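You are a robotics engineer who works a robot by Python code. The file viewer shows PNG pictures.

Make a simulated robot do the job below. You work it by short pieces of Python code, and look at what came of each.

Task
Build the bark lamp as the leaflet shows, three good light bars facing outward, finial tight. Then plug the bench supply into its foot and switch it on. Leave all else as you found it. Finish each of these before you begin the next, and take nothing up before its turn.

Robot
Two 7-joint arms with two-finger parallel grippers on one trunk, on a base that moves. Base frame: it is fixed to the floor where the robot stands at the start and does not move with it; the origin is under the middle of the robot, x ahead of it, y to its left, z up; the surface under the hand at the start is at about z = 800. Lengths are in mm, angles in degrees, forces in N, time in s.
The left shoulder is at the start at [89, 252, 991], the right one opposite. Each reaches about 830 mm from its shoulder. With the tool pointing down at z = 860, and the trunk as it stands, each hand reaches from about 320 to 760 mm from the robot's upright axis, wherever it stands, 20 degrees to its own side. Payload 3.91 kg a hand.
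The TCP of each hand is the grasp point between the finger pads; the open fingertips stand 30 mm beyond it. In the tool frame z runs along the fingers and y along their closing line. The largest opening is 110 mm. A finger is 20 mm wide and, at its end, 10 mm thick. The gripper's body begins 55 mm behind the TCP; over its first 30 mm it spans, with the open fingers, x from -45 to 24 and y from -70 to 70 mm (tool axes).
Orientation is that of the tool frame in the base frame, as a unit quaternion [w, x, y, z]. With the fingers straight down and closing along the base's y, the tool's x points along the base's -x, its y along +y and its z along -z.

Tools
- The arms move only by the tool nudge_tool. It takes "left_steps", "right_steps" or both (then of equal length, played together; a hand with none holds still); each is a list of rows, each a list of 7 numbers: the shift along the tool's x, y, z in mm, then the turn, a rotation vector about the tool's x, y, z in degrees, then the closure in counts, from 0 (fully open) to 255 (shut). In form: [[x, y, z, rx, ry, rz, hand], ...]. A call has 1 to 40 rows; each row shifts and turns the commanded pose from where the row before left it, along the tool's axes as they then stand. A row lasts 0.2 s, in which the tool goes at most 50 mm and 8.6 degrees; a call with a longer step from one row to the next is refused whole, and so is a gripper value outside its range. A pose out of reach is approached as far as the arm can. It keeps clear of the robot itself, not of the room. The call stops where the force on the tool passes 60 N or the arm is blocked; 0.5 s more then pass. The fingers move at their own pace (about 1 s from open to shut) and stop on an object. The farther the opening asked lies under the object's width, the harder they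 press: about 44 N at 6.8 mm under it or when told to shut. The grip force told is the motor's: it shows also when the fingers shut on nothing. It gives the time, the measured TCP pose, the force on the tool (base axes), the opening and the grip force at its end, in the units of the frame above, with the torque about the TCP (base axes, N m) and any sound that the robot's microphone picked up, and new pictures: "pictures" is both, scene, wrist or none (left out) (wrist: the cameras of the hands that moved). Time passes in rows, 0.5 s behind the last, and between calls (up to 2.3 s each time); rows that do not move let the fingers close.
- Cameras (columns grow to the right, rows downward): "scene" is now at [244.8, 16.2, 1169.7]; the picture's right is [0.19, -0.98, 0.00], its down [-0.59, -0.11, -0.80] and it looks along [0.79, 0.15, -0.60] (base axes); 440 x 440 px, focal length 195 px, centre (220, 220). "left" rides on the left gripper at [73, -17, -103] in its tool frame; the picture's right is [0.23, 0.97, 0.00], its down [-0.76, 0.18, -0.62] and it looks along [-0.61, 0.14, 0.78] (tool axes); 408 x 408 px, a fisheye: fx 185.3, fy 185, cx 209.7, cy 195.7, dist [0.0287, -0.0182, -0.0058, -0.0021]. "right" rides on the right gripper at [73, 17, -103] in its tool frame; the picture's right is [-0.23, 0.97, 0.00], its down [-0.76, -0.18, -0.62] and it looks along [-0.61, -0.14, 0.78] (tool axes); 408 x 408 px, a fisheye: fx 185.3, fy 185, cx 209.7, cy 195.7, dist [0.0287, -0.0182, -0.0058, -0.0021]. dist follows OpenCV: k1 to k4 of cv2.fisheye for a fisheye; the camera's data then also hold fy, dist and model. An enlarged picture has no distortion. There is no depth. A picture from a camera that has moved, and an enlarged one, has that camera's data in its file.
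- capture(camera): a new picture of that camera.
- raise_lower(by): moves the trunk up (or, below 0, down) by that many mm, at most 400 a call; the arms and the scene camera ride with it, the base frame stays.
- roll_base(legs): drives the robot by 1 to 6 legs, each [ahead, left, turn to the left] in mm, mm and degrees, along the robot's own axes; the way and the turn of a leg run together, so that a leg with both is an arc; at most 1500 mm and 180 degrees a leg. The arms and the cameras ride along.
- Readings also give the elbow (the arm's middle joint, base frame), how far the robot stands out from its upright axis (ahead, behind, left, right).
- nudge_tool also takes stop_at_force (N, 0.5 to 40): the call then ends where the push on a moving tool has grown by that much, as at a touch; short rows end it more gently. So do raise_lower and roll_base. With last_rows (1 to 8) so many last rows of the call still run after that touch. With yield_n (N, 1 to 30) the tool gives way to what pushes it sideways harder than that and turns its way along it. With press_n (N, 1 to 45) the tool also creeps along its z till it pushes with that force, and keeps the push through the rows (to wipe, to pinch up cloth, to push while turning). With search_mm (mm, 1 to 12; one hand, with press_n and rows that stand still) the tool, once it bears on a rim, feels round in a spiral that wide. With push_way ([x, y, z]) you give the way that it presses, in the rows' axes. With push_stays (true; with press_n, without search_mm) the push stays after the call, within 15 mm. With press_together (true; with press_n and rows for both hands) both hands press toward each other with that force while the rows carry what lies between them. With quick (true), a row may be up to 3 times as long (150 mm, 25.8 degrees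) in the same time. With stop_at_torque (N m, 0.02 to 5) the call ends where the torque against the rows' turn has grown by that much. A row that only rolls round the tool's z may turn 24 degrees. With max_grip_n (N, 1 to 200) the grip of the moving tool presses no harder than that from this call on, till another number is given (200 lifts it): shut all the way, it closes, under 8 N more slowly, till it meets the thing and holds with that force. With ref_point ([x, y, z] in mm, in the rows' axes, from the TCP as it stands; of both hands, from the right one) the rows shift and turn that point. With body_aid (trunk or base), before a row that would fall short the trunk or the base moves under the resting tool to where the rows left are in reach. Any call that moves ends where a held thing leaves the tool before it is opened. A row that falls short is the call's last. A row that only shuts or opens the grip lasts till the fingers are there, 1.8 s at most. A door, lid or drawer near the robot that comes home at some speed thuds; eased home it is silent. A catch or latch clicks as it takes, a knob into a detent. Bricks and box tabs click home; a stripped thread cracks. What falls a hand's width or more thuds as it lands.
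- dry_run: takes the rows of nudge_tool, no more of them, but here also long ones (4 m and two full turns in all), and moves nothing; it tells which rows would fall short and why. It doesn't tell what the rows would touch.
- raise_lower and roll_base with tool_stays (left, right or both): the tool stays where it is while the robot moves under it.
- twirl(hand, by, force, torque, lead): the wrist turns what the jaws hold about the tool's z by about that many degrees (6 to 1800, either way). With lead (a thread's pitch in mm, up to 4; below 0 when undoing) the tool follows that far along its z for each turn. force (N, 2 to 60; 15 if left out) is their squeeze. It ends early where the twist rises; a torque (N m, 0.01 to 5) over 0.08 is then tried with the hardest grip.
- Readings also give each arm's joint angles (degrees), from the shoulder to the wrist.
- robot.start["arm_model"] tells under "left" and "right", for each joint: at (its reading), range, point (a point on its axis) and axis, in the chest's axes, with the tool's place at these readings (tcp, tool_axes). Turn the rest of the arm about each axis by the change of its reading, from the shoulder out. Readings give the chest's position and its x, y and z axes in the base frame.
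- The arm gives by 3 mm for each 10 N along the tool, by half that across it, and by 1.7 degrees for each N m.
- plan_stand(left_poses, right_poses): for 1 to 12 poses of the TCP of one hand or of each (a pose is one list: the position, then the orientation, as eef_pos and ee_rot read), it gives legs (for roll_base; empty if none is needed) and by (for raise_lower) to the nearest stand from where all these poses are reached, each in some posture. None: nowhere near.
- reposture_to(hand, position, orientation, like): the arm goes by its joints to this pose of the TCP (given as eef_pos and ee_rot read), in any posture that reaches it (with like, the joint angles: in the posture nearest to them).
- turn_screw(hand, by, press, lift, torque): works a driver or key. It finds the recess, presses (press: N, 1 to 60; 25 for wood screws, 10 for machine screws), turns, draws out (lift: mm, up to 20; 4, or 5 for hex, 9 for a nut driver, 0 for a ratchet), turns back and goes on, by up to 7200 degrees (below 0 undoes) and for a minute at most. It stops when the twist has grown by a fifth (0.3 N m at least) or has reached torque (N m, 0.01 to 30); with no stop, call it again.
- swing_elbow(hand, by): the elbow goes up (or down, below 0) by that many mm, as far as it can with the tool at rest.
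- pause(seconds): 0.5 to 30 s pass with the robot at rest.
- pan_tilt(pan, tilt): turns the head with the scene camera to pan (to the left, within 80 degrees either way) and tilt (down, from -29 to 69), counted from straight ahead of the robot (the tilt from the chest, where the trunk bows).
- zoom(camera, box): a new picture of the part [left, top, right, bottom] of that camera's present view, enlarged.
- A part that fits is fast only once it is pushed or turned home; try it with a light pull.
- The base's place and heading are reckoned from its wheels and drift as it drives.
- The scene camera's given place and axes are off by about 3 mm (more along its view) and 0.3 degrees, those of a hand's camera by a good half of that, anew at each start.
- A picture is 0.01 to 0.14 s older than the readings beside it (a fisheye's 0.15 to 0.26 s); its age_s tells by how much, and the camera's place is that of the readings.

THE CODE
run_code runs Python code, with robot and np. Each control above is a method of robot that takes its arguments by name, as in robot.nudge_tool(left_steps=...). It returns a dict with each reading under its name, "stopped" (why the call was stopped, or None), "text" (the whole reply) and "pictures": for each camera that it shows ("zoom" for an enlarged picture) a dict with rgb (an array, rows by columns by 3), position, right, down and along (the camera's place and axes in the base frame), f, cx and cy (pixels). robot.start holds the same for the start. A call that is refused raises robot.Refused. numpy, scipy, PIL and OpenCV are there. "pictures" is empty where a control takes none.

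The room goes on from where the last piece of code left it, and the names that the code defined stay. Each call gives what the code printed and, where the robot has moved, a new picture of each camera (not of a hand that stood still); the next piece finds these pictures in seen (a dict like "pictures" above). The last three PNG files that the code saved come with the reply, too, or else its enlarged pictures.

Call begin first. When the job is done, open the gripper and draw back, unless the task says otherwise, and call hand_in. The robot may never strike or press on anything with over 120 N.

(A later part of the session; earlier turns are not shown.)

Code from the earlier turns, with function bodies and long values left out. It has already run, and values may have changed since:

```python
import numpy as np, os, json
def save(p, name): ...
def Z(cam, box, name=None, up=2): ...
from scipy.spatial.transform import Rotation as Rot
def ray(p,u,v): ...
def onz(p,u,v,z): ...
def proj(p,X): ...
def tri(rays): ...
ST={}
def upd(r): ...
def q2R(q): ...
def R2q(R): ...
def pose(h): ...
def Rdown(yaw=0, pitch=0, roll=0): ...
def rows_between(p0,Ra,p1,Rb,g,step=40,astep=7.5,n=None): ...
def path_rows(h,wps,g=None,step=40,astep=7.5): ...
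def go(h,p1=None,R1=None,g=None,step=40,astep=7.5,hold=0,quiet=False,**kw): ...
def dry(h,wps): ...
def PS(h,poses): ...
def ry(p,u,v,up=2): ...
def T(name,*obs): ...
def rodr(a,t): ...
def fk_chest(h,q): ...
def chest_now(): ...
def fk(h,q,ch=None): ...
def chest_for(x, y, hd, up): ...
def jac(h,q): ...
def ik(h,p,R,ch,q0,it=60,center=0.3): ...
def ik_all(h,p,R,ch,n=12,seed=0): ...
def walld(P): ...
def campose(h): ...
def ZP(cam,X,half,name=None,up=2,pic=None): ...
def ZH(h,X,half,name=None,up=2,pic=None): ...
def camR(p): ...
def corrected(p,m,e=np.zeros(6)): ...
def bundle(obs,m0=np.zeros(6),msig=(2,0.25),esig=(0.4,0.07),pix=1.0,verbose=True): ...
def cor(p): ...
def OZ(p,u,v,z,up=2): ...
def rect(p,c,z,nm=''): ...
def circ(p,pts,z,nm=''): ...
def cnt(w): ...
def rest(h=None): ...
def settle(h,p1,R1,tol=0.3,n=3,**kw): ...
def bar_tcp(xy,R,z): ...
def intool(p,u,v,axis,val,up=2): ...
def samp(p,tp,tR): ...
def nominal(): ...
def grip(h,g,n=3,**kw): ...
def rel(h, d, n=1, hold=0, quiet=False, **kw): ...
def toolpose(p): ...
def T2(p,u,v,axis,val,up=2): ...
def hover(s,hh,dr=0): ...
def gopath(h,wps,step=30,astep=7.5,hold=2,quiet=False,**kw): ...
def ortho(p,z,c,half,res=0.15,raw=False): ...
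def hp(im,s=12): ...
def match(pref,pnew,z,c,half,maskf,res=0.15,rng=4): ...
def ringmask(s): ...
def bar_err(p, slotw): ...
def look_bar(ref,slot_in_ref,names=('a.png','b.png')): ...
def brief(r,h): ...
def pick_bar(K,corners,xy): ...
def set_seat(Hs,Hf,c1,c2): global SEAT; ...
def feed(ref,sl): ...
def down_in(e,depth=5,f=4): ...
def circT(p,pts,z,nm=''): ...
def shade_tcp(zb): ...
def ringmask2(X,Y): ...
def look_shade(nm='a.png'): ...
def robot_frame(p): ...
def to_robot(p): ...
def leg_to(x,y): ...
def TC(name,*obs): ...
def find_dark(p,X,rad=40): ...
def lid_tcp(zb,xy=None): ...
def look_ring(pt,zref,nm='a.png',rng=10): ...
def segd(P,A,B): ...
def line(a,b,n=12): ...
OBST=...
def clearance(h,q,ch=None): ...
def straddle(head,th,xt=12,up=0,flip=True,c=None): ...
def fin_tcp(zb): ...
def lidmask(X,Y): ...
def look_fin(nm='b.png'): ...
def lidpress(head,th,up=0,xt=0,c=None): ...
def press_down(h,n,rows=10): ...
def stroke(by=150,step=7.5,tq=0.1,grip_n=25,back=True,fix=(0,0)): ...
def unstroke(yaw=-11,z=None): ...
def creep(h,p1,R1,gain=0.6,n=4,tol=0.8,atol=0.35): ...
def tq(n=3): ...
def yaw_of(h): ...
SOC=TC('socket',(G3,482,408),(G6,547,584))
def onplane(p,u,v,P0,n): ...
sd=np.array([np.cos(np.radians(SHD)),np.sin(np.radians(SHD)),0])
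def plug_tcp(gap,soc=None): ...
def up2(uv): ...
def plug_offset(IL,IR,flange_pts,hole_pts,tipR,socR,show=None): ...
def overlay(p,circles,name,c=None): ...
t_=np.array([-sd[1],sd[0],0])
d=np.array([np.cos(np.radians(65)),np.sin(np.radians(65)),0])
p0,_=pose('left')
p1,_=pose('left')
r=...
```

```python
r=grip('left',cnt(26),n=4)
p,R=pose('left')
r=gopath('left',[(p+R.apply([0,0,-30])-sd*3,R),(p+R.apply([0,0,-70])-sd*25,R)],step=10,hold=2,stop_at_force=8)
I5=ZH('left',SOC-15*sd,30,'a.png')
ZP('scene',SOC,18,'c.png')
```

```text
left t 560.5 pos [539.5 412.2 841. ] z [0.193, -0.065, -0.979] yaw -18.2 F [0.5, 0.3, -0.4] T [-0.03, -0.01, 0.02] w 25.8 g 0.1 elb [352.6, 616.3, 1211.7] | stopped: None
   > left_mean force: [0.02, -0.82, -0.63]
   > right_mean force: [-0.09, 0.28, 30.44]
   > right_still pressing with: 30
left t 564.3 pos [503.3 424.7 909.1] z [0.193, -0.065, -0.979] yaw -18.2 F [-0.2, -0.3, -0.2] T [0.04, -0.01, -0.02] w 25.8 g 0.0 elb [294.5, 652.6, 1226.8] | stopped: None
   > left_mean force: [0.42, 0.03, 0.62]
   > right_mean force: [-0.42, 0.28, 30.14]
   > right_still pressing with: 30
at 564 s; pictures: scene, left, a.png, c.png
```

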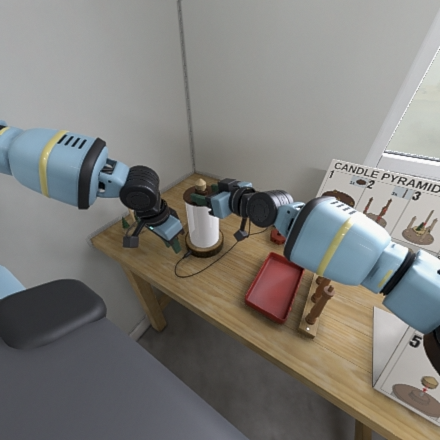

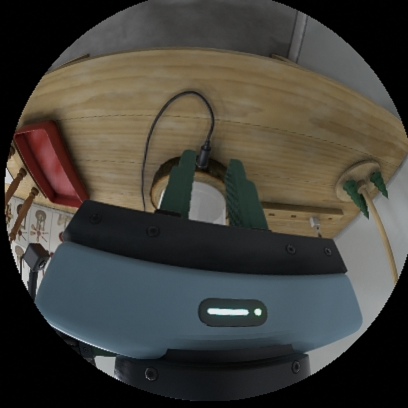

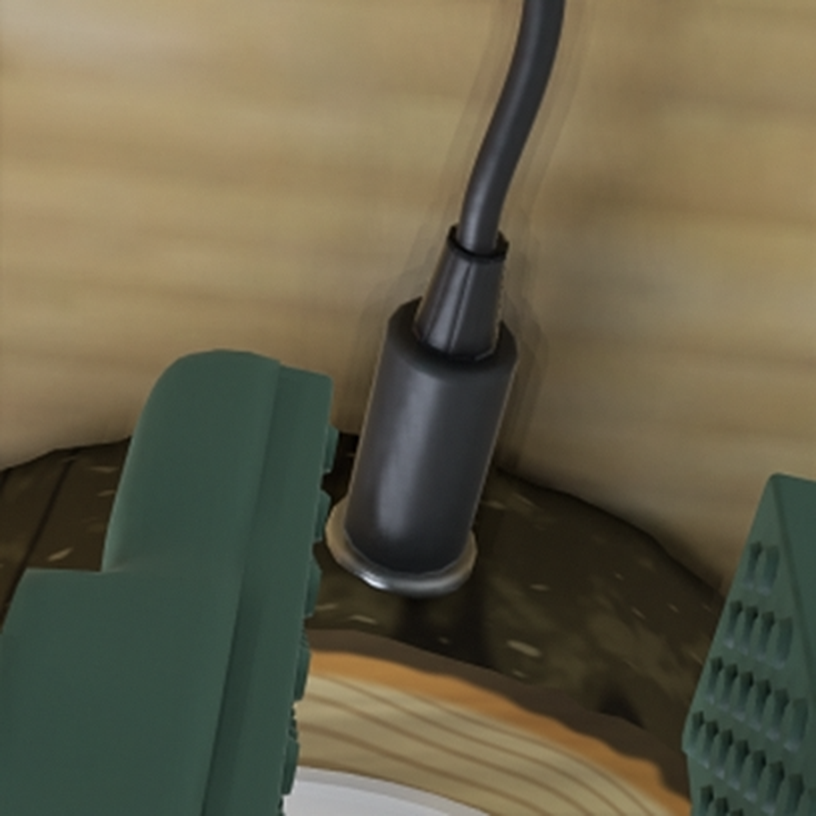

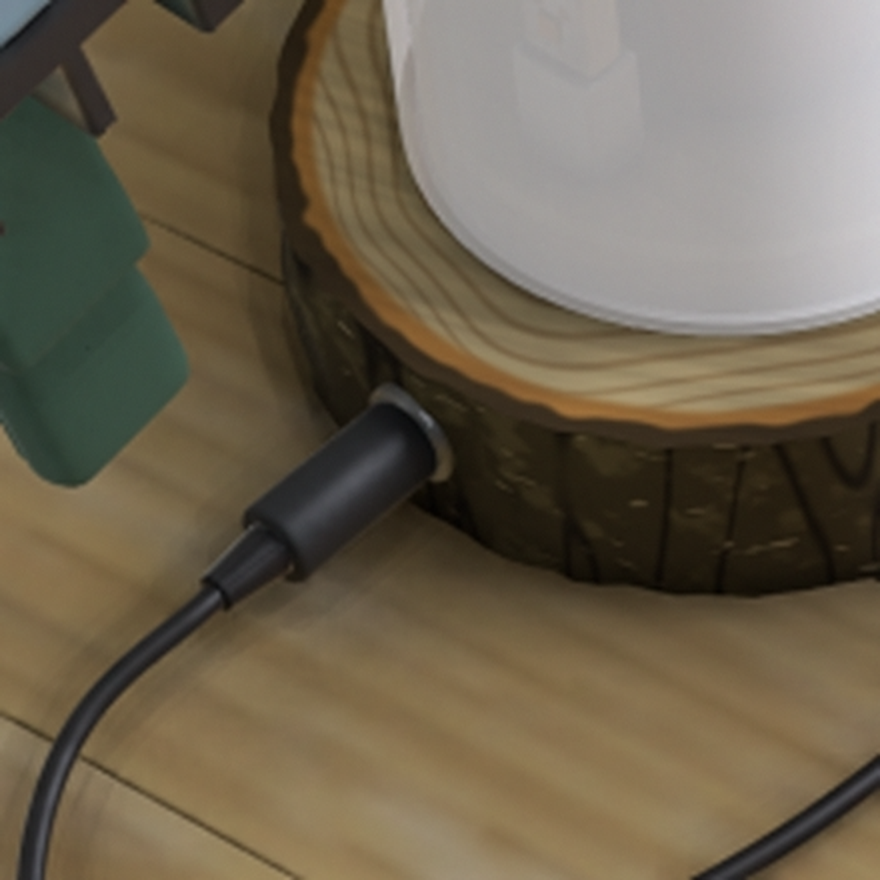

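```python
r=rel('right',[0,0,14],n=7,hold=1)
r=rel('right',[0,0,20],n=2,hold=1)
p,R=pose('right')
r=gopath('right',[(p-d*80+[0,0,30],Rdown(65,72)),(np.array([560,190,1120.]),Rdown(30,45))],step=25,hold=2)
print('walld left elbow',walld(np.array(ST['left_elbow'])))
SW=np.array([828,145,845.])
ZP('scene',SW,25,'c.png')
```

```text
right t 566.0 pos [ 608.9  350.2 1020.7] z [0.405, 0.864, -0.298] yaw 64.9 F [-0.6, -0.5, 7.6] T [0.19, -0.08, -0.01] w 62.0 g 0.0 elb [355.5, -64.6, 1090.2] | stopped: None
right t 566.9 pos [ 609.6  350.3 1035.5] z [0.405, 0.859, -0.313] yaw 64.8 F [0.4, -0.9, 0.6] T [0.01, -0.01, 0.06] w 62.0 g 0.0 elb [357.1, -69.1, 1104.9] | stopped: None
right t 569.7 pos [ 559.7  190.4 1120.1] z [0.613, 0.357, -0.705] yaw 30.1 F [0.2, 0.3, 0.9] T [0.03, 0.05, -0.04] w 62.0 g 0.2 elb [311.0, -156.1, 1273.6] | stopped: None
   > left_mean force: [-0.21, 0.15, 0.27]
   > right_mean force: [0.22, -0.6, 0.03]
walld left elbow 163.50320000000002
at 570 s; pictures: scene, right, c.png
```

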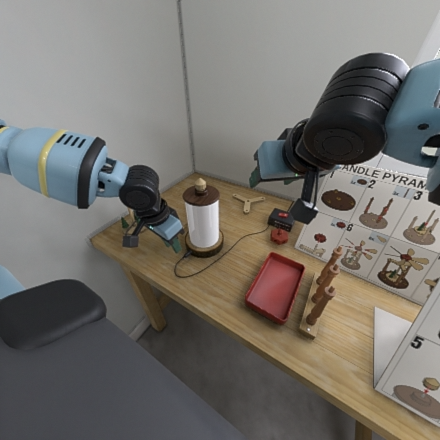

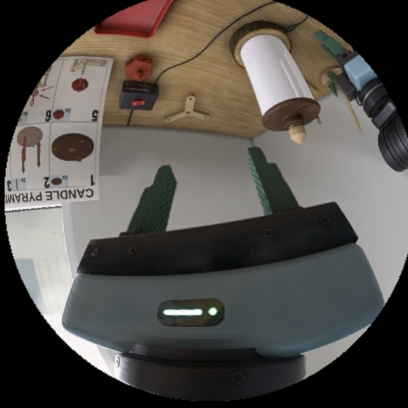

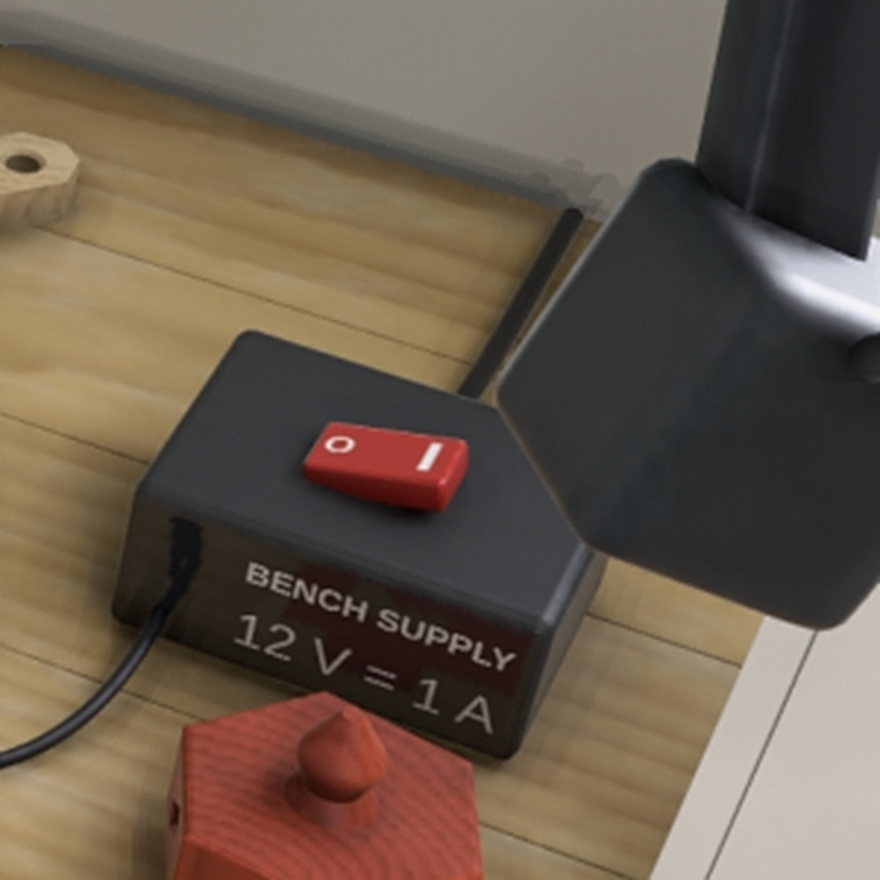

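```python
S1=ZP('scene',SW,25,'c.png')
R1=ZH('right',SW,22,'b.png')
S2=Z('scene',[250,150,400,300],'a.png')
print(OBST.keys())
```

```text
dict_keys(['posts', 'leaf', 'leaf2', 'spindle', 'bar'])
at 570 s; pictures: c.png, b.png, a.png
```

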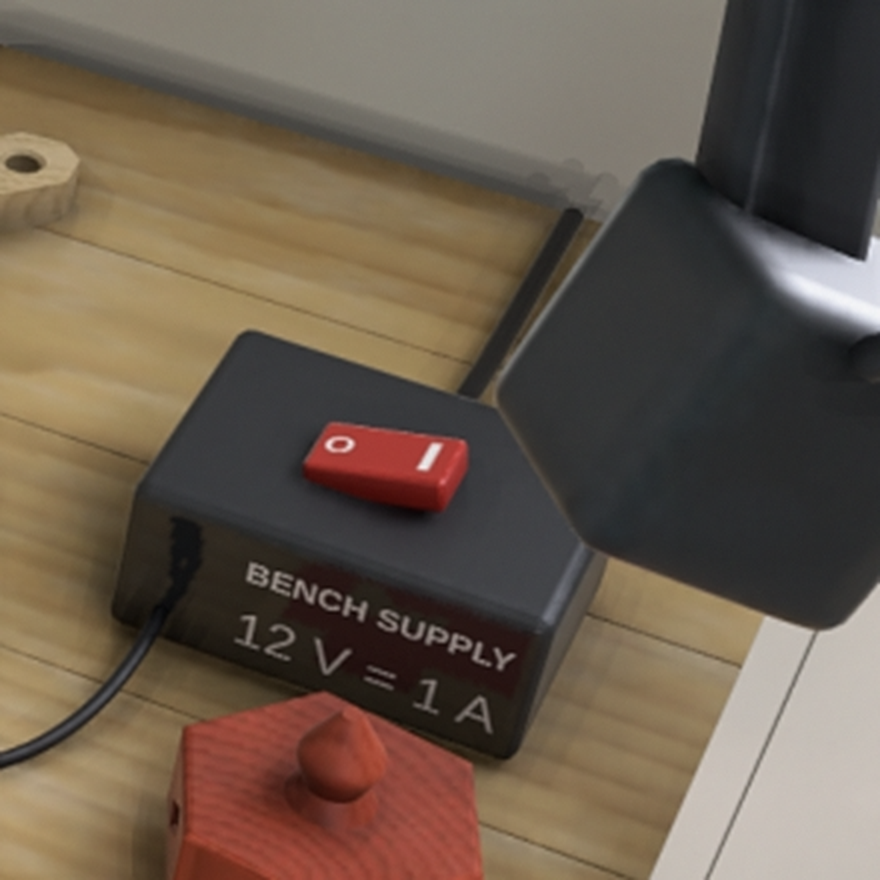

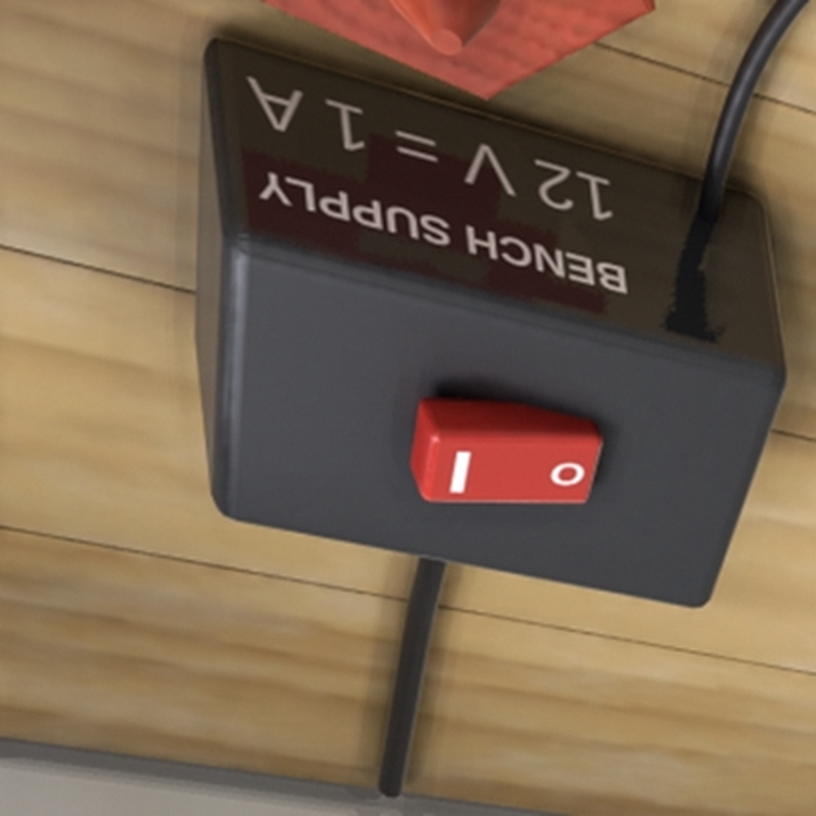

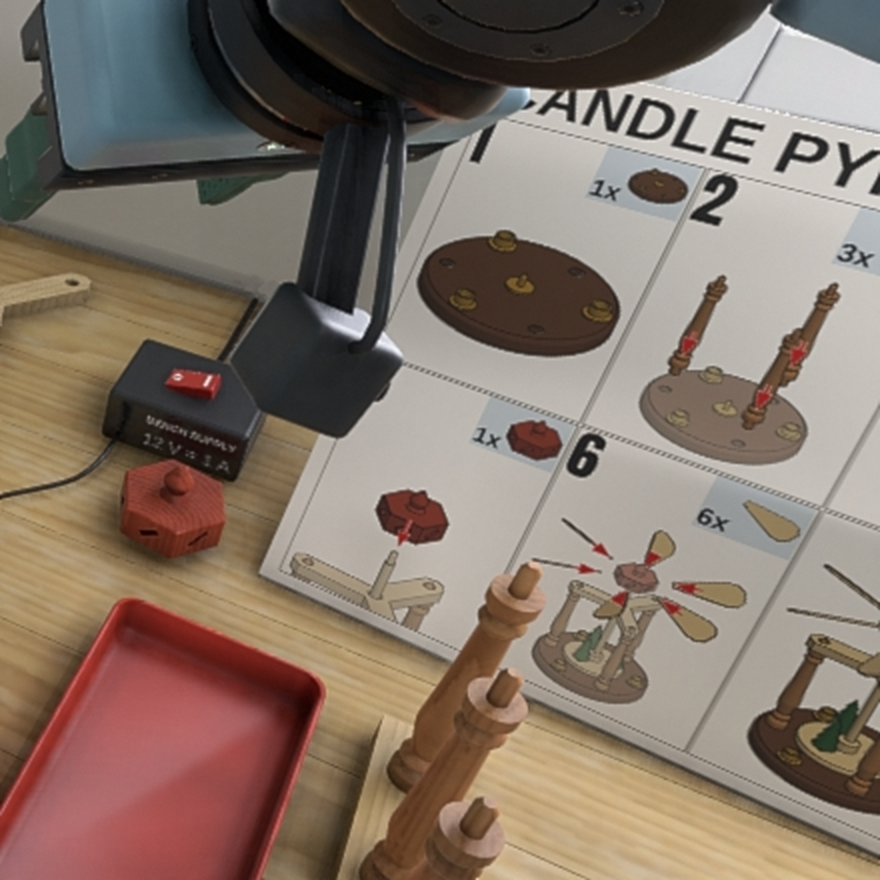

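```python
for nm,a,b in [('I',(430,457),(460,472)),('O',(340,444),(567,473)),('topFL',(137,490),(783,378)),('topFR',(543,628),(238,245)),('topBL',(247,332),(705,603)),('botFR',(508,757),(213,40)),('hubtip',(347,708),(447,42))]:
    X,e=tri([ry(S1,*a),ry(R1,*b)]); print(nm,X,e)
print('botFR on table',OZ(S1,508,757,800.5),OZ(R1,213,40,800.5))
print('botFL on table',OZ(S1,112,615,800.5),OZ(R1,760,195,800.5))
print('leaf bottom',OZ(S2,260,574,800.5),OZ(S2,880,850,800.5))
print(OBST['leaf2'].min(0),OBST['leaf2'].max(0))
print({k:ST[k] for k in ST if 'chest' in k or 'robot' in k or 'trunk' in k or 'stands' in k})
```

```text
I [912.68 144.28 780.49] [2.4, 2.4]
O [882.23 165.29 801.3 ] [2.58, 2.58]
topFL [838.87 205.93 808.7 ] [2.81, 2.81]
topFR [897.08 107.59 746.69] [0.22, 0.22]
topBL [879.48 190.48 829.95] [3.35, 3.35]
botFR [847.2  110.85 746.84] [0.11, 0.11]
hubtip [773.81 150.49 812.36] [0.03, 0.03]
botFR on table [786.52 120.93 800.5 ] [794.04 113.84 800.5 ]
botFL on table [801.68 206.63 800.5 ] [808.98 200.75 800.5 ]
leaf bottom [712.07  98.74 800.5 ] [ 639.73 -183.21  800.5 ]
[ 715. -380.  800.] [ 847.   80. 1066.]
{'trunk travel left (down, up)': [-381.0, 133.0], 'robot x, y, heading': [6.3, 157.4, -11.0], 'stands out': [587.0, 298.0, 621.0, 320.0], 'chest position': [54.0, 151.6, 1124.7], 'chest axes': [[0.8628, -0.1647, -0.478], [0.1875, 0.9823, 0.0], [0.4696, -0.0896, 0.8783]]}
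at 570 s; pictures: none, as the robot has not moved
```

```python
for z in (840,845,850): print(z,OZ(S1,430,457,z),OZ(R1,460,472,z))
for z in (832,836,840): print(z,OZ(S1,543,628,z),OZ(S1,137,490,z),OZ(S1,247,332,z))
```

```text
840 [829.89 150.32 840.  ] [839.61 143.84 840.  ]
845 [823.03 150.53 845.  ] [833.12 143.83 845.  ]
850 [816.17 150.75 850.  ] [826.64 143.82 850.  ]
832 [791.6 121.5 832. ] [806.43 207.05 832.  ] [872.64 194.35 832.  ]
836 [786.54 121.92 836.  ] [801.24 206.73 836.  ] [866.88 194.14 836.  ]
840 [781.47 122.34 840.  ] [796.05 206.41 840.  ] [861.11 193.92 840.  ]
at 570 s; pictures: none, as the robot has not moved
```

```python
OBST['lamp']=np.array([[622.5+rr*np.cos(a),380.6+rr*np.sin(a),z] for z,rr in [(830,60),(880,48),(940,48),(1004,55),(1053,12)] for a in np.linspace(0,2*np.pi,12,endpoint=False)])
# leaflet 2 with its real left edge
e0=np.array([712,99,800.]);e1=np.array([847,60,1066.]);u=np.array([-72,-282,0.]);u/=np.linalg.norm(u)
OBST['leaf2b']=np.array([e0+(e1-e0)*a+u*b for a in np.linspace(0,1,20) for b in np.linspace(0,400,20)])
RK=np.array([826,145,847.])
def presspose(yaw,th,up=0,P=None):
    R=Rdown(yaw,th); return (RK if P is None else P)+[0,0,up]-R.apply([8,0,29]),R
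for st in [(100,140,-11,130),(150,130,-11,130),(150,130,-11,60),(150,180,-30,130)]:
    ch=chest_for(*st)
    for h in ('left','right'):
        q0=ST[h+'_joint angles']
        for yaw,th in [(-55,25),(-70,20),(-100,15),(-40,30)]:
            p,R=presspose(yaw,th)
            q,err,mg,el=ik(h,p,R,ch,q0,it=100)
            if err<3: print(st,h,yaw,th,'mg %.0f'%mg,'el',el.round(),'wall %.0f'%walld(el),clearance(h,q,ch),q.round())
```

```text
(150, 130, -11, 60) left -40 30 mg 1 el [ 589.  469. 1100.] wall 287 {'posts': 180, 'leaf': 324, 'leaf2': 38, 'spindle': 144, 'bar': 150, 'lamp': -33, 'leaf2b': 24} [-45. 146.  71.  90.  85. -51.  31.]
(150, 180, -30, 130) left -55 25 mg 17 el [ 648.  463. 1179.] wall 281 {'posts': 190, 'leaf': 334, 'leaf2': 48, 'spindle': 196, 'bar': 195, 'lamp': 37, 'leaf2b': 34} [-40. 130.  48.  97.  93. -40.  19.]
(150, 180, -30, 130) left -70 20 mg 15 el [ 653.  450. 1174.] wall 293 {'posts': 199, 'leaf': 342, 'leaf2': 56, 'spindle': 203, 'bar': 196, 'lamp': 44, 'leaf2b': 42} [-42. 132.  51.  90. 107. -46.  -8.]
(150, 180, -30, 130) left -100 15 mg 12 el [ 660.  426. 1164.] wall 316 {'posts': 219, 'leaf': 362, 'leaf2': 62, 'spindle': 217, 'bar': 201, 'lamp': 30, 'leaf2b': 51} [-46. 135.  55.  80. 117. -58. -46.]
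(150, 180, -30, 130) left -40 30 mg 18 el [ 647.  467. 1180.] wall 278 {'posts': 180, 'leaf': 324, 'leaf2': 38, 'spindle': 194, 'bar': 194, 'lamp': 27, 'leaf2b': 24} [-39. 129.  47. 103.  72. -40.  52.]
at 570 s; pictures: none, as the robot has not moved
```

```python
res=[]
for st in [(150,130,-11,130),(170,200,-11,130),(170,200,-11,60),(190,216,-30,130),(160,100,-11,130),(190,216,-30,60),(190,260,-11,100)]:
    ch=chest_for(*st)
    for h in ('left','right'):
        q0=ST[h+'_joint angles']
        for yaw,th,ro in [(-55,30,0),(-70,30,0),(-100,20,0),(-40,35,0),(-30,45,0),(-20,35,-15),(-20,35,15),(-45,45,0),(-100,15,25),(-100,15,-25)]:
            R=Rdown(yaw,th,ro); p=RK-R.apply([8,0,29])
            q,err,mg,el=ik(h,p,R,ch,q0,it=80)
            if err<3:
                c=clearance(h,q,ch); res.append((min(c.values()),mg,st,h,yaw,th,ro,el.round(),min(c,key=c.get),c['lamp'],c['leaf2b'],c['posts'],R.apply([0,0,1]).round(2)))
res.sort(key=lambda x:-x[0])
for x in res[:25]: print(x)
```

```text
(56, np.float64(17.332197563305982), (190, 216, -30, 130), 'left', -70, 30, 0, array([ 689.,  498., 1177.]), 'lamp', 56, 56, 205, array([ 0.17, -0.47, -0.87]))
(43, np.float64(13.760148404423234), (190, 216, -30, 130), 'left', -100, 15, 25, array([ 695.,  477., 1177.]), 'lamp', 43, 50, 189, array([ 0.38, -0.3 , -0.88]))
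(41, np.float64(16.53372774736789), (190, 216, -30, 130), 'left', -55, 30, 0, array([ 690.,  494., 1179.]), 'leaf2b', 48, 41, 191, array([ 0.29, -0.41, -0.87]))
(40, np.float64(14.188815023727303), (190, 260, -11, 100), 'right', -55, 30, 0, array([ 548.,   15., 1080.]), 'posts', 96, 41, 40, array([ 0.29, -0.41, -0.87]))
(37, np.float64(11.898980324326033), (190, 216, -30, 130), 'left', -100, 20, 0, array([ 699.,  464., 1167.]), 'lamp', 37, 62, 226, array([-0.06, -0.34, -0.94]))
(36, np.float64(6.238082301463113), (190, 260, -11, 100), 'right', -70, 30, 0, array([ 542.,   62., 1072.]), 'posts', 100, 56, 36, array([ 0.17, -0.47, -0.87]))
(33, np.float64(16.996954965499178), (190, 260, -11, 100), 'right', -20, 35, -15, array([ 548.,   -1., 1075.]), 'leaf2b', 69, 33, 37, array([ 0.43, -0.43, -0.79]))
(30, np.float64(15.919863908729752), (190, 216, -30, 130), 'left', -40, 35, 0, array([ 691.,  490., 1177.]), 'leaf2b', 34, 30, 178, array([ 0.44, -0.37, -0.82]))
(30, np.float64(16.47940190794508), (190, 260, -11, 100), 'right', -45, 45, 0, array([ 548.,    2., 1068.]), 'posts', 46, 45, 30, array([ 0.5 , -0.5 , -0.71]))
(29, np.float64(17.860123057682273), (190, 216, -30, 130), 'left', -20, 35, -15, array([ 688.,  502., 1176.]), 'lamp', 29, 33, 189, array([ 0.43, -0.43, -0.79]))
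(27, np.float64(5.042870801334985), (170, 200, -11, 130), 'right', -40, 35, 0, array([ 512.,   10., 1066.]), 'posts', 80, 30, 27, array([ 0.44, -0.37, -0.82]))
(27, np.float64(21.68133966843152), (190, 216, -30, 60), 'left', -70, 30, 0, array([ 685.,  518., 1127.]), 'lamp', 27, 56, 205, array([ 0.17, -0.47, -0.87]))
(26, np.float64(0.004992364869448096), (170, 200, -11, 130), 'right', -20, 35, -15, array([ 504.,   39., 1063.]), 'posts', 69, 33, 26, array([ 0.43, -0.43, -0.79]))
(25, np.float64(20.758301355453227), (190, 216, -30, 60), 'left', -55, 30, 0, array([ 687.,  514., 1129.]), 'lamp', 25, 41, 191, array([ 0.29, -0.41, -0.87]))
(23, np.float64(7.355373094063713), (170, 200, -11, 130), 'right', -100, 15, 25, array([ 514.,   -3., 1060.]), 'posts', 100, 50, 23, array([ 0.38, -0.3 , -0.88]))
(20, np.float64(20.2242746254071), (190, 260, -11, 100), 'right', -40, 35, 0, array([ 548.,  -20., 1077.]), 'leaf', 80, 30, 42, array([ 0.44, -0.37, -0.82]))
(18, np.float64(20.25962950104372), (190, 216, -30, 60), 'left', -40, 35, 0, array([ 688.,  511., 1128.]), 'lamp', 18, 30, 178, array([ 0.44, -0.37, -0.82]))
(15, np.float64(0.662246754950619), (170, 200, -11, 130), 'right', -45, 45, 0, array([ 503.,   36., 1051.]), 'posts', 46, 45, 15, array([ 0.5 , -0.5 , -0.71]))
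(14, np.float64(7.848081429502127), (170, 200, -11, 60), 'right', -40, 35, 0, array([ 530.,   -9., 1049.]), 'posts', 80, 30, 14, array([ 0.44, -0.37, -0.82]))
(14, np.float64(17.690660754204742), (190, 216, -30, 60), 'left', -100, 15, 25, array([ 693.,  495., 1130.]), 'lamp', 14, 50, 189, array([ 0.38, -0.3 , -0.88]))
(13, np.float64(14.859649695995785), (190, 216, -30, 130), 'left', -30, 45, 0, array([ 695.,  483., 1168.]), 'lamp', 13, 26, 166, array([ 0.61, -0.35, -0.71]))
(13, np.float64(22.49919189939061), (190, 216, -30, 60), 'left', -20, 35, -15, array([ 683.,  524., 1127.]), 'lamp', 13, 33, 189, array([ 0.43, -0.43, -0.79]))
(11, np.float64(10.102611299223375), (170, 200, -11, 60), 'right', -100, 15, 25, array([ 532.,  -22., 1041.]), 'posts', 100, 50, 11, array([ 0.38, -0.3 , -0.88]))
(9, np.float64(11.566796879996577), (170, 200, -11, 130), 'right', -30, 45, 0, array([ 515.,  -27., 1049.]), 'leaf', 60, 26, 17, array([ 0.61, -0.35, -0.71]))
(8, np.float64(19.07348090009829), (190, 216, -30, 130), 'left', -45, 45, 0, array([ 686.,  509., 1172.]), 'lamp', 8, 45, 181, array([ 0.5 , -0.5 , -0.71]))
at 570 s; pictures: none, as the robot has not moved
```

```python
def simpath(h,wps,ch=None,q0=None,n=6):
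    ch=ch or chest_now(); q=np.array(ST[h+'_joint angles'] if q0 is None else q0); p0,R0_,_=fk(h,q,ch); R0_=Rot.from_matrix(R0_)
    for p1,R1 in wps:
        for a in np.linspace(0,1,n+1)[1:]:
            p=p0+(np.array(p1)-p0)*a; R=R0_*Rot.from_rotvec(a*(R0_.inv()*R1).as_rotvec())
            q,err,mg,el=ik(h,p,R,ch,q,it=40); c=clearance(h,q,ch)
            print(h,p.round(),'err %.1f mg %.0f'%(err,mg),'el',el.round(),'wall %.0f'%walld(el),min(c,key=c.get),min(c.values()))
        p0,R0_=np.array(p1),R1
    return q
WL=[(np.array([480,420,1000.]),Rdown(-18,20)),(np.array([490,390,1160.]),Rdown(-30,35))]
WR=[(robot_frame([400,-130,1180.]),Rdown(0,50))]
qL=simpath('left',WL,n=3); qR=simpath('right',WR,n=4)
dry('left',WL); dry('right',WR)
for a in np.linspace(0,1,3):
    ch=chest_for(6.3,157.4,-11-19*a,130); print('turn',a,clearance('left',qL,ch),clearance('right',qR,ch),walld(fk('left',qL,ch)[2][3]).round())
for a in np.linspace(0,1,5):
    ch=chest_for(6.3+(190-6.3)*a,157.4+(216-157.4)*a,-30,130); print('go',a,clearance('left',qL,ch),clearance('right',qR,ch),walld(fk('left',qL,ch)[2][3]).round())
```

```text
left [497. 424. 938.] err 0.0 mg 16 el [ 274.  676. 1209.] wall 146 lamp 59
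left [488. 422. 969.] err 0.0 mg 13 el [ 258.  686. 1204.] wall 139 lamp 73
left [ 480.  420. 1000.] err 0.0 mg 11 el [ 243.  693. 1203.] wall 135 lamp 76
left [ 483.  410. 1053.] err 0.0 mg 12 el [ 233.  694. 1212.] wall 136 lamp 71
left [ 487.  400. 1107.] err 0.0 mg 14 el [ 227.  692. 1225.] wall 139 lamp 97
left [ 490.  390. 1160.] err 0.0 mg 18 el [ 223.  688. 1238.] wall 144 lamp 127
right [ 513.  131. 1135.] err 0.0 mg 35 el [ 320. -219. 1214.] wall 1014 leaf 162
right [ 467.   72. 1150.] err 0.0 mg 24 el [ 294. -265. 1222.] wall 1065 posts 162
right [ 420.   13. 1165.] err 0.0 mg 13 el [ 254. -309. 1237.] wall 1115 leaf 165
right [ 374.  -47. 1180.] err 0.0 mg 5 el [ 206. -349. 1243.] wall 1164 leaf 170
every row is in reach
every row is in reach
turn 0.0 {'posts': 377, 'leaf': 475, 'leaf2': 451, 'spindle': 295, 'bar': 333, 'lamp': 124, 'leaf2b': 442} {'posts': 214, 'leaf': 166, 'leaf2': 422, 'spindle': 722, 'bar': 723, 'lamp': 449, 'leaf2b': 397} 148.0
turn 0.5 {'posts': 308, 'leaf': 399, 'leaf2': 377, 'spindle': 302, 'bar': 359, 'lamp': 128, 'leaf2b': 369} {'posts': 256, 'leaf': 186, 'leaf2': 448, 'spindle': 777, 'bar': 777, 'lamp': 504, 'leaf2b': 418} 174.0
turn 1.0 {'posts': 242, 'leaf': 313, 'leaf2': 319, 'spindle': 256, 'bar': 349, 'lamp': 166, 'leaf2b': 314} {'posts': 310, 'leaf': 219, 'leaf2': 485, 'spindle': 830, 'bar': 831, 'lamp': 557, 'leaf2b': 448} 215.0
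go 0.0 {'posts': 242, 'leaf': 313, 'leaf2': 319, 'spindle': 256, 'bar': 349, 'lamp': 166, 'leaf2b': 314} {'posts': 310, 'leaf': 219, 'leaf2': 485, 'spindle': 830, 'bar': 831, 'lamp': 557, 'leaf2b': 448} 215.0
go 0.25 {'posts': 260, 'leaf': 333, 'leaf2': 291, 'spindle': 225, 'bar': 317, 'lamp': 149, 'leaf2b': 286} {'posts': 280, 'leaf': 182, 'leaf2': 444, 'spindle': 799, 'bar': 796, 'lamp': 521, 'leaf2b': 412} 192.0
go 0.5 {'posts': 277, 'leaf': 355, 'leaf2': 268, 'spindle': 199, 'bar': 288, 'lamp': 124, 'leaf2b': 261} {'posts': 256, 'leaf': 147, 'leaf2': 403, 'spindle': 770, 'bar': 763, 'lamp': 486, 'leaf2b': 376} 168.0
go 0.75 {'posts': 300, 'leaf': 376, 'leaf2': 249, 'spindle': 178, 'bar': 262, 'lamp': 110, 'leaf2b': 242} {'posts': 238, 'leaf': 117, 'leaf2': 362, 'spindle': 743, 'bar': 731, 'lamp': 454, 'leaf2b': 340} 145.0
go 1.0 {'posts': 328, 'leaf': 400, 'leaf2': 237, 'spindle': 161, 'bar': 238, 'lamp': 108, 'leaf2b': 230} {'posts': 225, 'leaf': 96, 'leaf2': 322, 'spindle': 718, 'bar': 702, 'lamp': 425, 'leaf2b': 304} 122.0
at 570 s; pictures: scene
```

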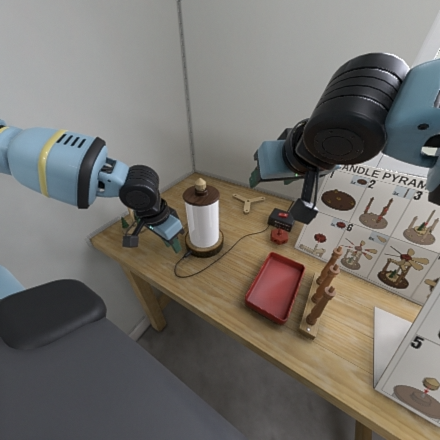

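```python
r=gopath('left',WL,step=30,hold=1)
WR=[(robot_frame([420,-150,1190.]),Rdown(-5,55))]
r=gopath('right',WR,step=30,hold=1)
qL=np.array(ST['left_joint angles']); qR=np.array(ST['right_joint angles'])
print(qL,qR)
for a in np.linspace(0,1,3):
    ch=chest_for(6.3+(190-6.3)*a,157.4+(216-157.4)*a,-30,130); print('go',a,clearance('left',qL,ch),clearance('right',qR,ch),walld(fk('left',qL,ch)[2][3]).round())
print(ST['stands out'],ST['chest position'])
```

```text
left t 573.1 pos [ 490.8  388.6 1161.5] z [0.497, -0.288, -0.819] yaw -30.1 F [0.1, -0.6, 1.4] T [0.01, 0.02, -0.02] w 25.8 g 0.2 elb [212.2, 684.0, 1253.6] | stopped: None
right t 576.0 pos [ 391.1  -68.  1187.4] z [0.814, -0.07, -0.576] yaw -5.1 F [0.2, -0.7, -0.1] T [0.02, 0.03, 0.02] w 62.0 g 0.1 elb [183.4, -357.2, 1259.1] | stopped: None
[ 21.3 111.4  37.5 125.8 107.9 -68.5  29.8] [152.7  47.  -81.4 138.9  75.7 -91.2  87. ]
go 0.0 {'posts': 242, 'leaf': 313, 'leaf2': 320, 'spindle': 270, 'bar': 363, 'lamp': 167, 'leaf2b': 315} {'posts': 328, 'leaf': 210, 'leaf2': 473, 'spindle': 845, 'bar': 843, 'lamp': 568, 'leaf2b': 439} 217.0
go 0.5 {'posts': 277, 'leaf': 355, 'leaf2': 268, 'spindle': 212, 'bar': 302, 'lamp': 125, 'leaf2b': 261} {'posts': 275, 'leaf': 143, 'leaf2': 392, 'spindle': 787, 'bar': 777, 'lamp': 499, 'leaf2b': 366} 170.0
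go 1.0 {'posts': 328, 'leaf': 400, 'leaf2': 237, 'spindle': 171, 'bar': 248, 'lamp': 109, 'leaf2b': 230} {'posts': 223, 'leaf': 99, 'leaf2': 311, 'spindle': 736, 'bar': 717, 'lamp': 439, 'leaf2b': 294} 123.0
[465.0, 298.0, 633.0, 542.0] [54.3, 151.8, 1124.6]
at 576 s; pictures: scene, right, left
```

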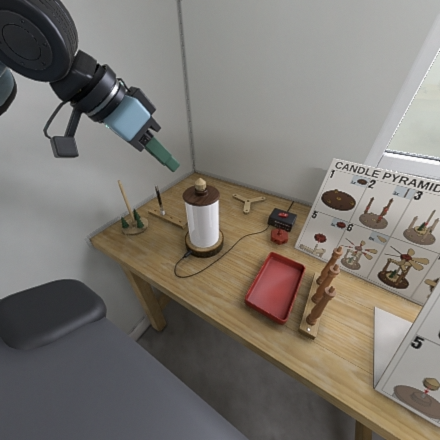

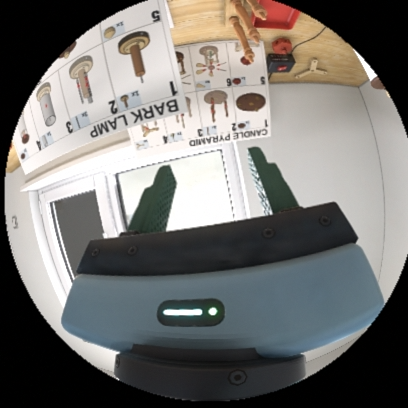

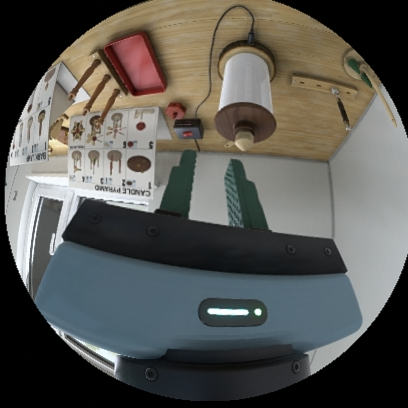

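```python
L1=ZH('left',RK,14,'a.png')
p=Z('right',[10,0,190,180],'b.png')
from PIL import Image
Image.open('b.png').rotate(180).save('b.png')
R2=ZH('right',RK,12,'c.png')
```

```text
at 576 s; pictures: a.png, b.png, c.png
```

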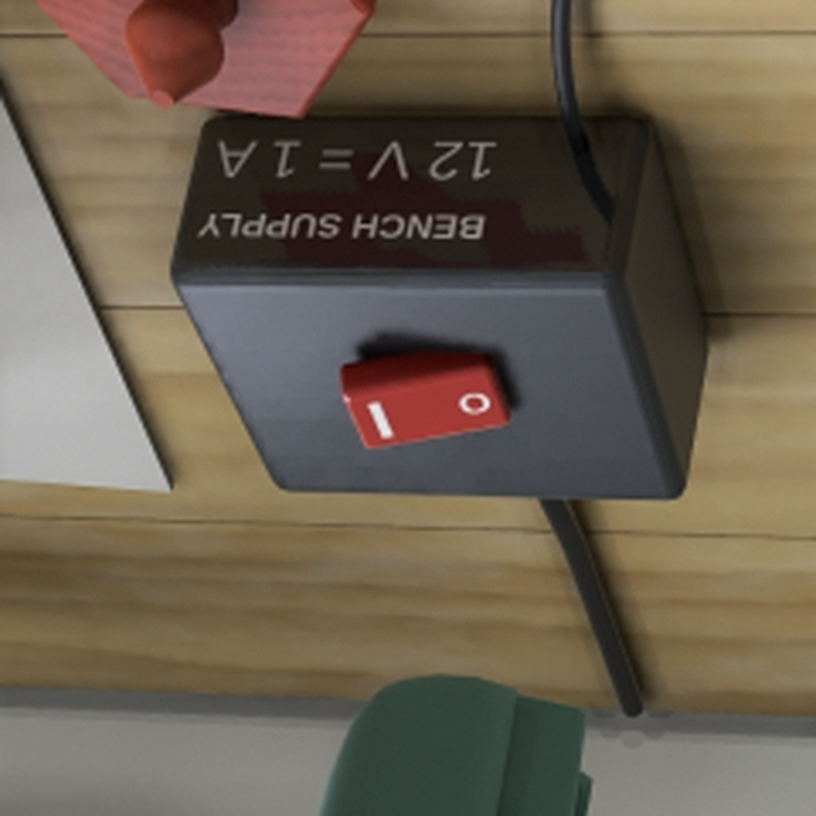

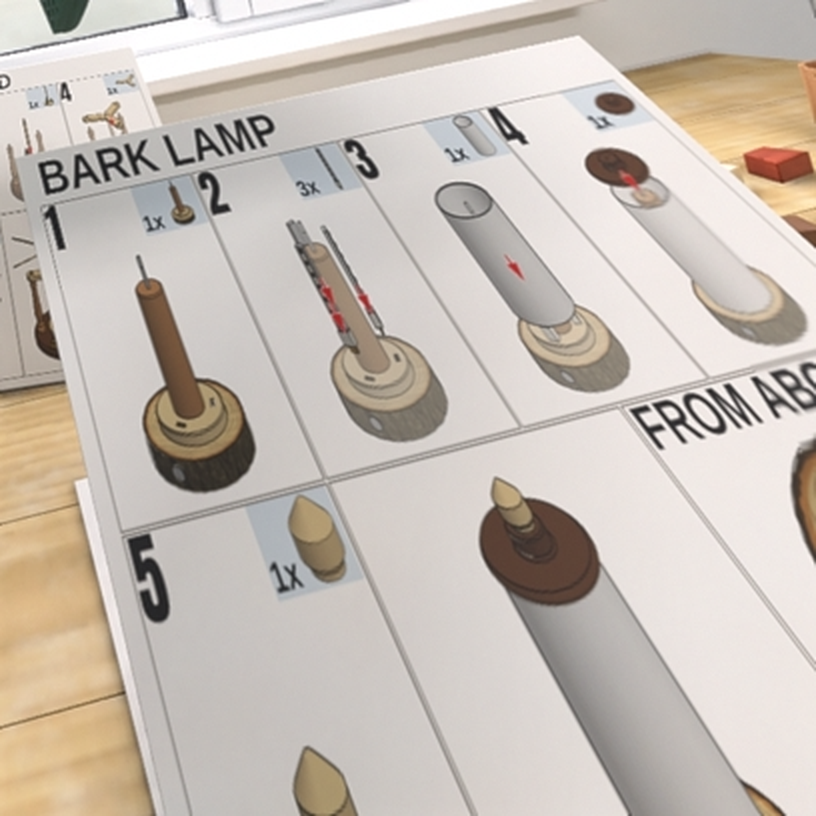

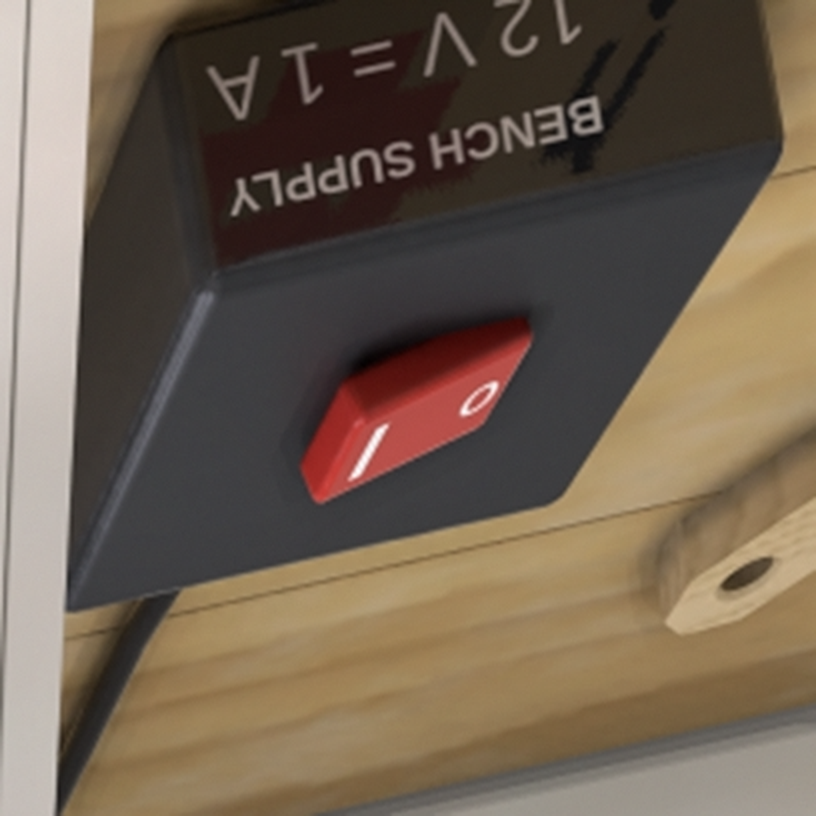

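```python
cL1=cor(L1)
for nm,a,b,c in [('I',(430,457),(380,420),(368,452)),('O',(340,444),(475,403),(480,398)),('topFR',(543,628),(177,283),(208,290)),('Iend front',(446,480),(346,399),(357,424)),('Iend back',(466,440),(368,447),(320,501))]:
    X,e=tri([ry(S1,*a),ry(cL1,*b),ry(R2,*c)]); print(nm,X,e, tri([ry(S1,*a),ry(cL1,*b)]))
r=upd(robot.roll_base(legs=[[0,0,-19]])); print(r['stopped'],ST['robot x, y, heading'])
r=upd(robot.roll_base(legs=[leg_to(190,216)])); print(r['stopped'],ST['robot x, y, heading'],ST['chest position'])
brief(r,'left')
r=upd(robot.pan_tilt(pan=25,tilt=40))
```

```text
I [816.6  143.23 850.77] [3.68, 1.85, 2.08] (array([809.43, 146.45, 855.89]), [1.79, 1.79])
O [819.88 161.44 846.59] [3.6, 1.84, 2.01] (array([812.72, 164.38, 851.74]), [1.77, 1.77])
topFR [783.86 114.5  840.06] [4.21, 2.46, 2.12] (array([777.24, 118.07, 845.21]), [2.56, 2.56])
Iend front [809.16 139.56 851.01] [3.25, 1.81, 1.76] (array([802.89, 142.48, 855.7 ]), [1.66, 1.66])
Iend back [823.44 137.17 851.62] [3.29, 1.62, 1.9] (array([816.69, 140.24, 856.41]), [1.47, 1.47])
None [3.9, 162.9, -30.2]
None [190.3, 212.4, -30.7] [234.0, 186.2, 1124.4]
left t 579.7 pos [ 725.6  260.3 1162.3] z [0.37, -0.44, -0.819] yaw -50.0 F [0.1, -0.2, -0.1] T [-0.01, 0.02, 0.03] w 25.8 g 0.1 elb [568.0, 633.6, 1252.1] | stopped: None
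at 581 s; pictures: scene, right, left
```

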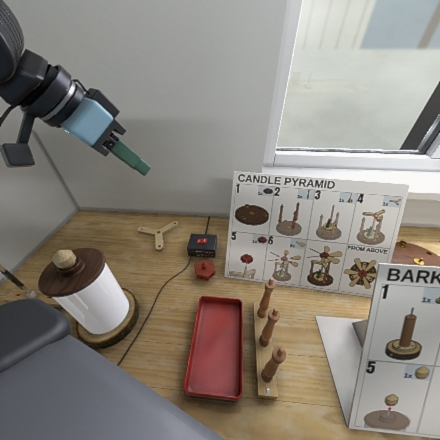

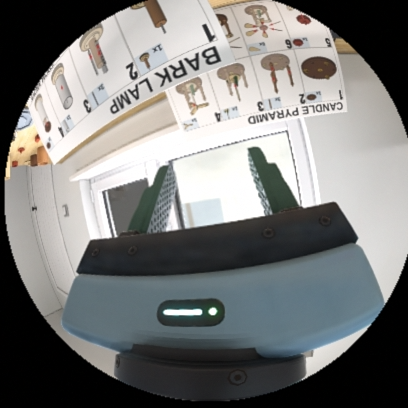

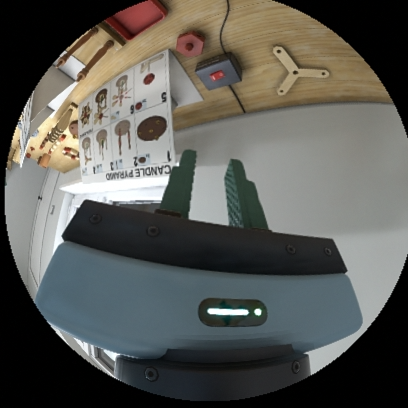

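```python
RK=np.array([816,143,851.])
S3=ZP('scene',RK,18,'a.png'); L2=ZH('left',RK,22,'b.png')
pA,RA=presspose(-70,30,70)
WP=[(np.array([770,215,1050.]),Rdown(-65,30)),(pA,RA),(presspose(-70,30,0))]
simpath('left',WP,n=3); dry('left',WP)
```

```text
left [ 740.  246. 1124.] err 0.0 mg 19 el [ 588.  622. 1238.] wall 137 lamp 84
left [ 755.  230. 1087.] err 0.0 mg 22 el [ 606.  609. 1231.] wall 147 lamp 69
left [ 770.  215. 1050.] err 0.0 mg 25 el [ 625.  591. 1224.] wall 161 lamp 69
left [ 784.  193. 1017.] err 0.0 mg 28 el [ 643.  569. 1219.] wall 179 lamp 64
left [799. 172. 983.] err 0.0 mg 26 el [ 661.  544. 1211.] wall 200 lamp 71
left [813. 150. 950.] err 0.0 mg 22 el [ 676.  517. 1201.] wall 223 leaf2b 56
left [813. 150. 927.] err 0.0 mg 21 el [ 680.  512. 1195.] wall 227 leaf2b 59
left [813. 150. 903.] err 0.0 mg 20 el [ 684.  506. 1189.] wall 232 lamp 61
left [813. 150. 880.] err 0.0 mg 19 el [ 688.  500. 1182.] wall 238 lamp 54
every row is in reach
at 581 s; pictures: scene, a.png, b.png
```

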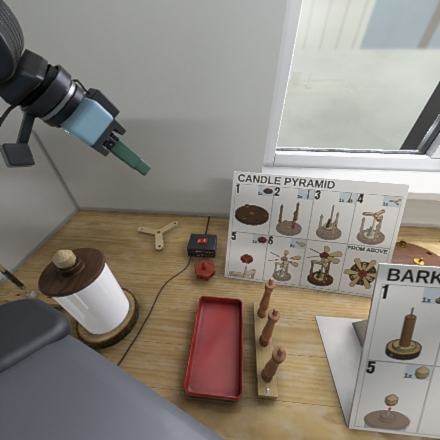

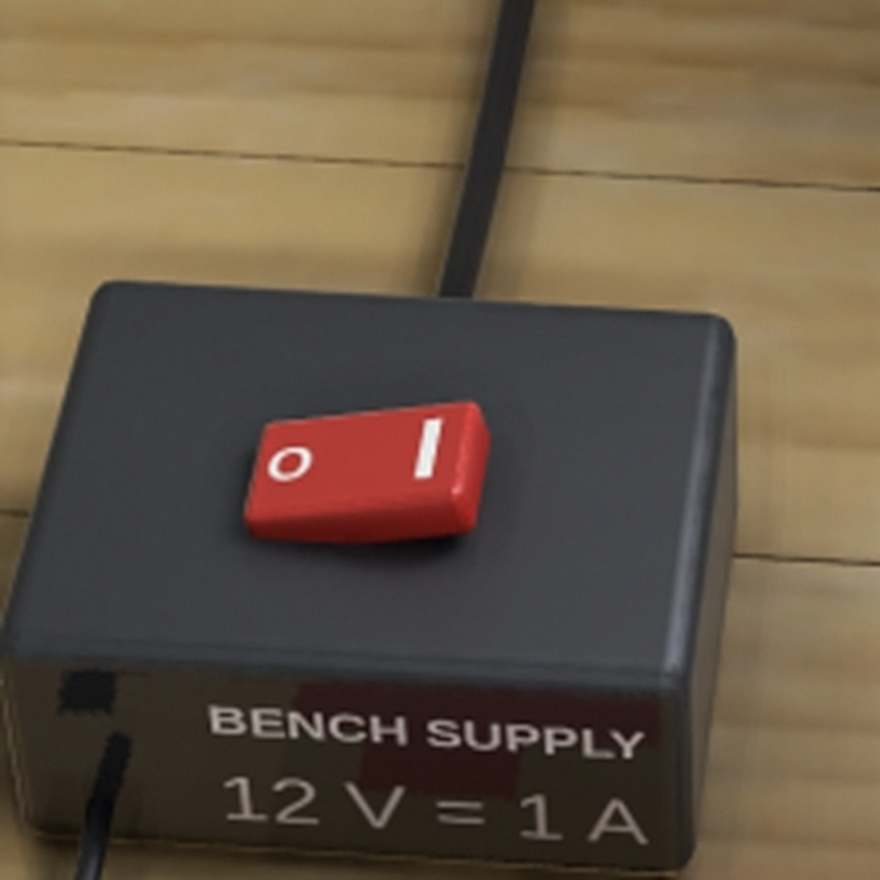

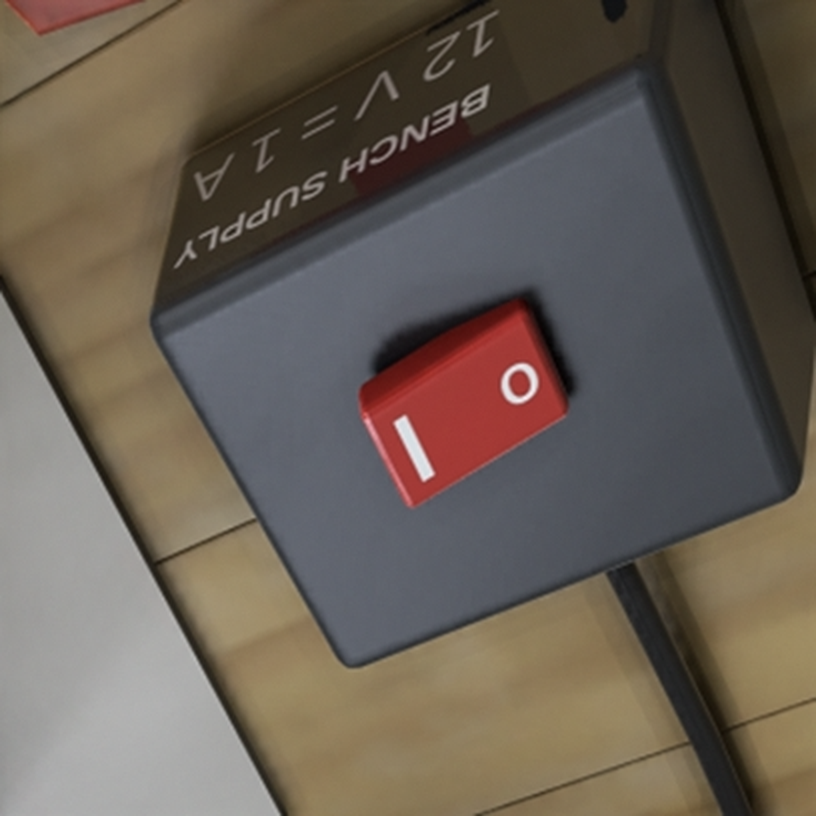

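```python
cL2=cor(L2)
I_,e=tri([ry(S3,428,448),ry(cL2,414,449)]); print('I',I_,e)
O_,e=tri([ry(S3,290,463),ry(cL2,519,384)]); print('O',O_,e)
RK=I_.copy()
pA,RA=presspose(-75,30,70)
WP=[(np.array([775,215,1050.]),Rdown(-68,30)),(pA,RA)]
simpath('left',WP+[presspose(-75,30,-6)],n=2)
r=gopath('left',WP,step=20,hold=2)
L3=ZH('left',RK,40,'b.png'); S4=ZP('scene',RK+[0,0,30],40,'a.png')
```

```text
I [814.18 144.97 853.8 ] [2.21, 2.21]
O [817.42 162.86 849.63] [2.3, 2.3]
left [ 750.  238. 1105.] err 0.0 mg 21 el [ 597.  616. 1236.] wall 142 lamp 76
left [ 775.  215. 1050.] err 0.0 mg 27 el [ 625.  590. 1225.] wall 162 lamp 77
left [ 794.  184. 1001.] err 0.0 mg 28 el [ 652.  557. 1215.] wall 189 lamp 71
left [812. 152. 953.] err 0.0 mg 22 el [ 675.  519. 1201.] wall 221 leaf2b 56
left [812. 152. 915.] err 0.0 mg 21 el [ 681.  512. 1191.] wall 227 leaf2b 62
left [812. 152. 877.] err 0.0 mg 20 el [ 688.  501. 1180.] wall 236 lamp 55
left t 584.2 pos [812.2 153.6 952. ] z [0.131, -0.481, -0.867] yaw -74.7 F [0.1, 0.3, -0.4] T [-0.02, -0.01, 0.01] w 25.8 g 0.0 elb [672.1, 504.8, 1233.2] | stopped: None
   > left_mean force: [0.19, -0.38, 0.28]
   > right_mean force: [0.05, 0.21, 0.02]
at 584 s; pictures: scene, left, b.png, a.png
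```

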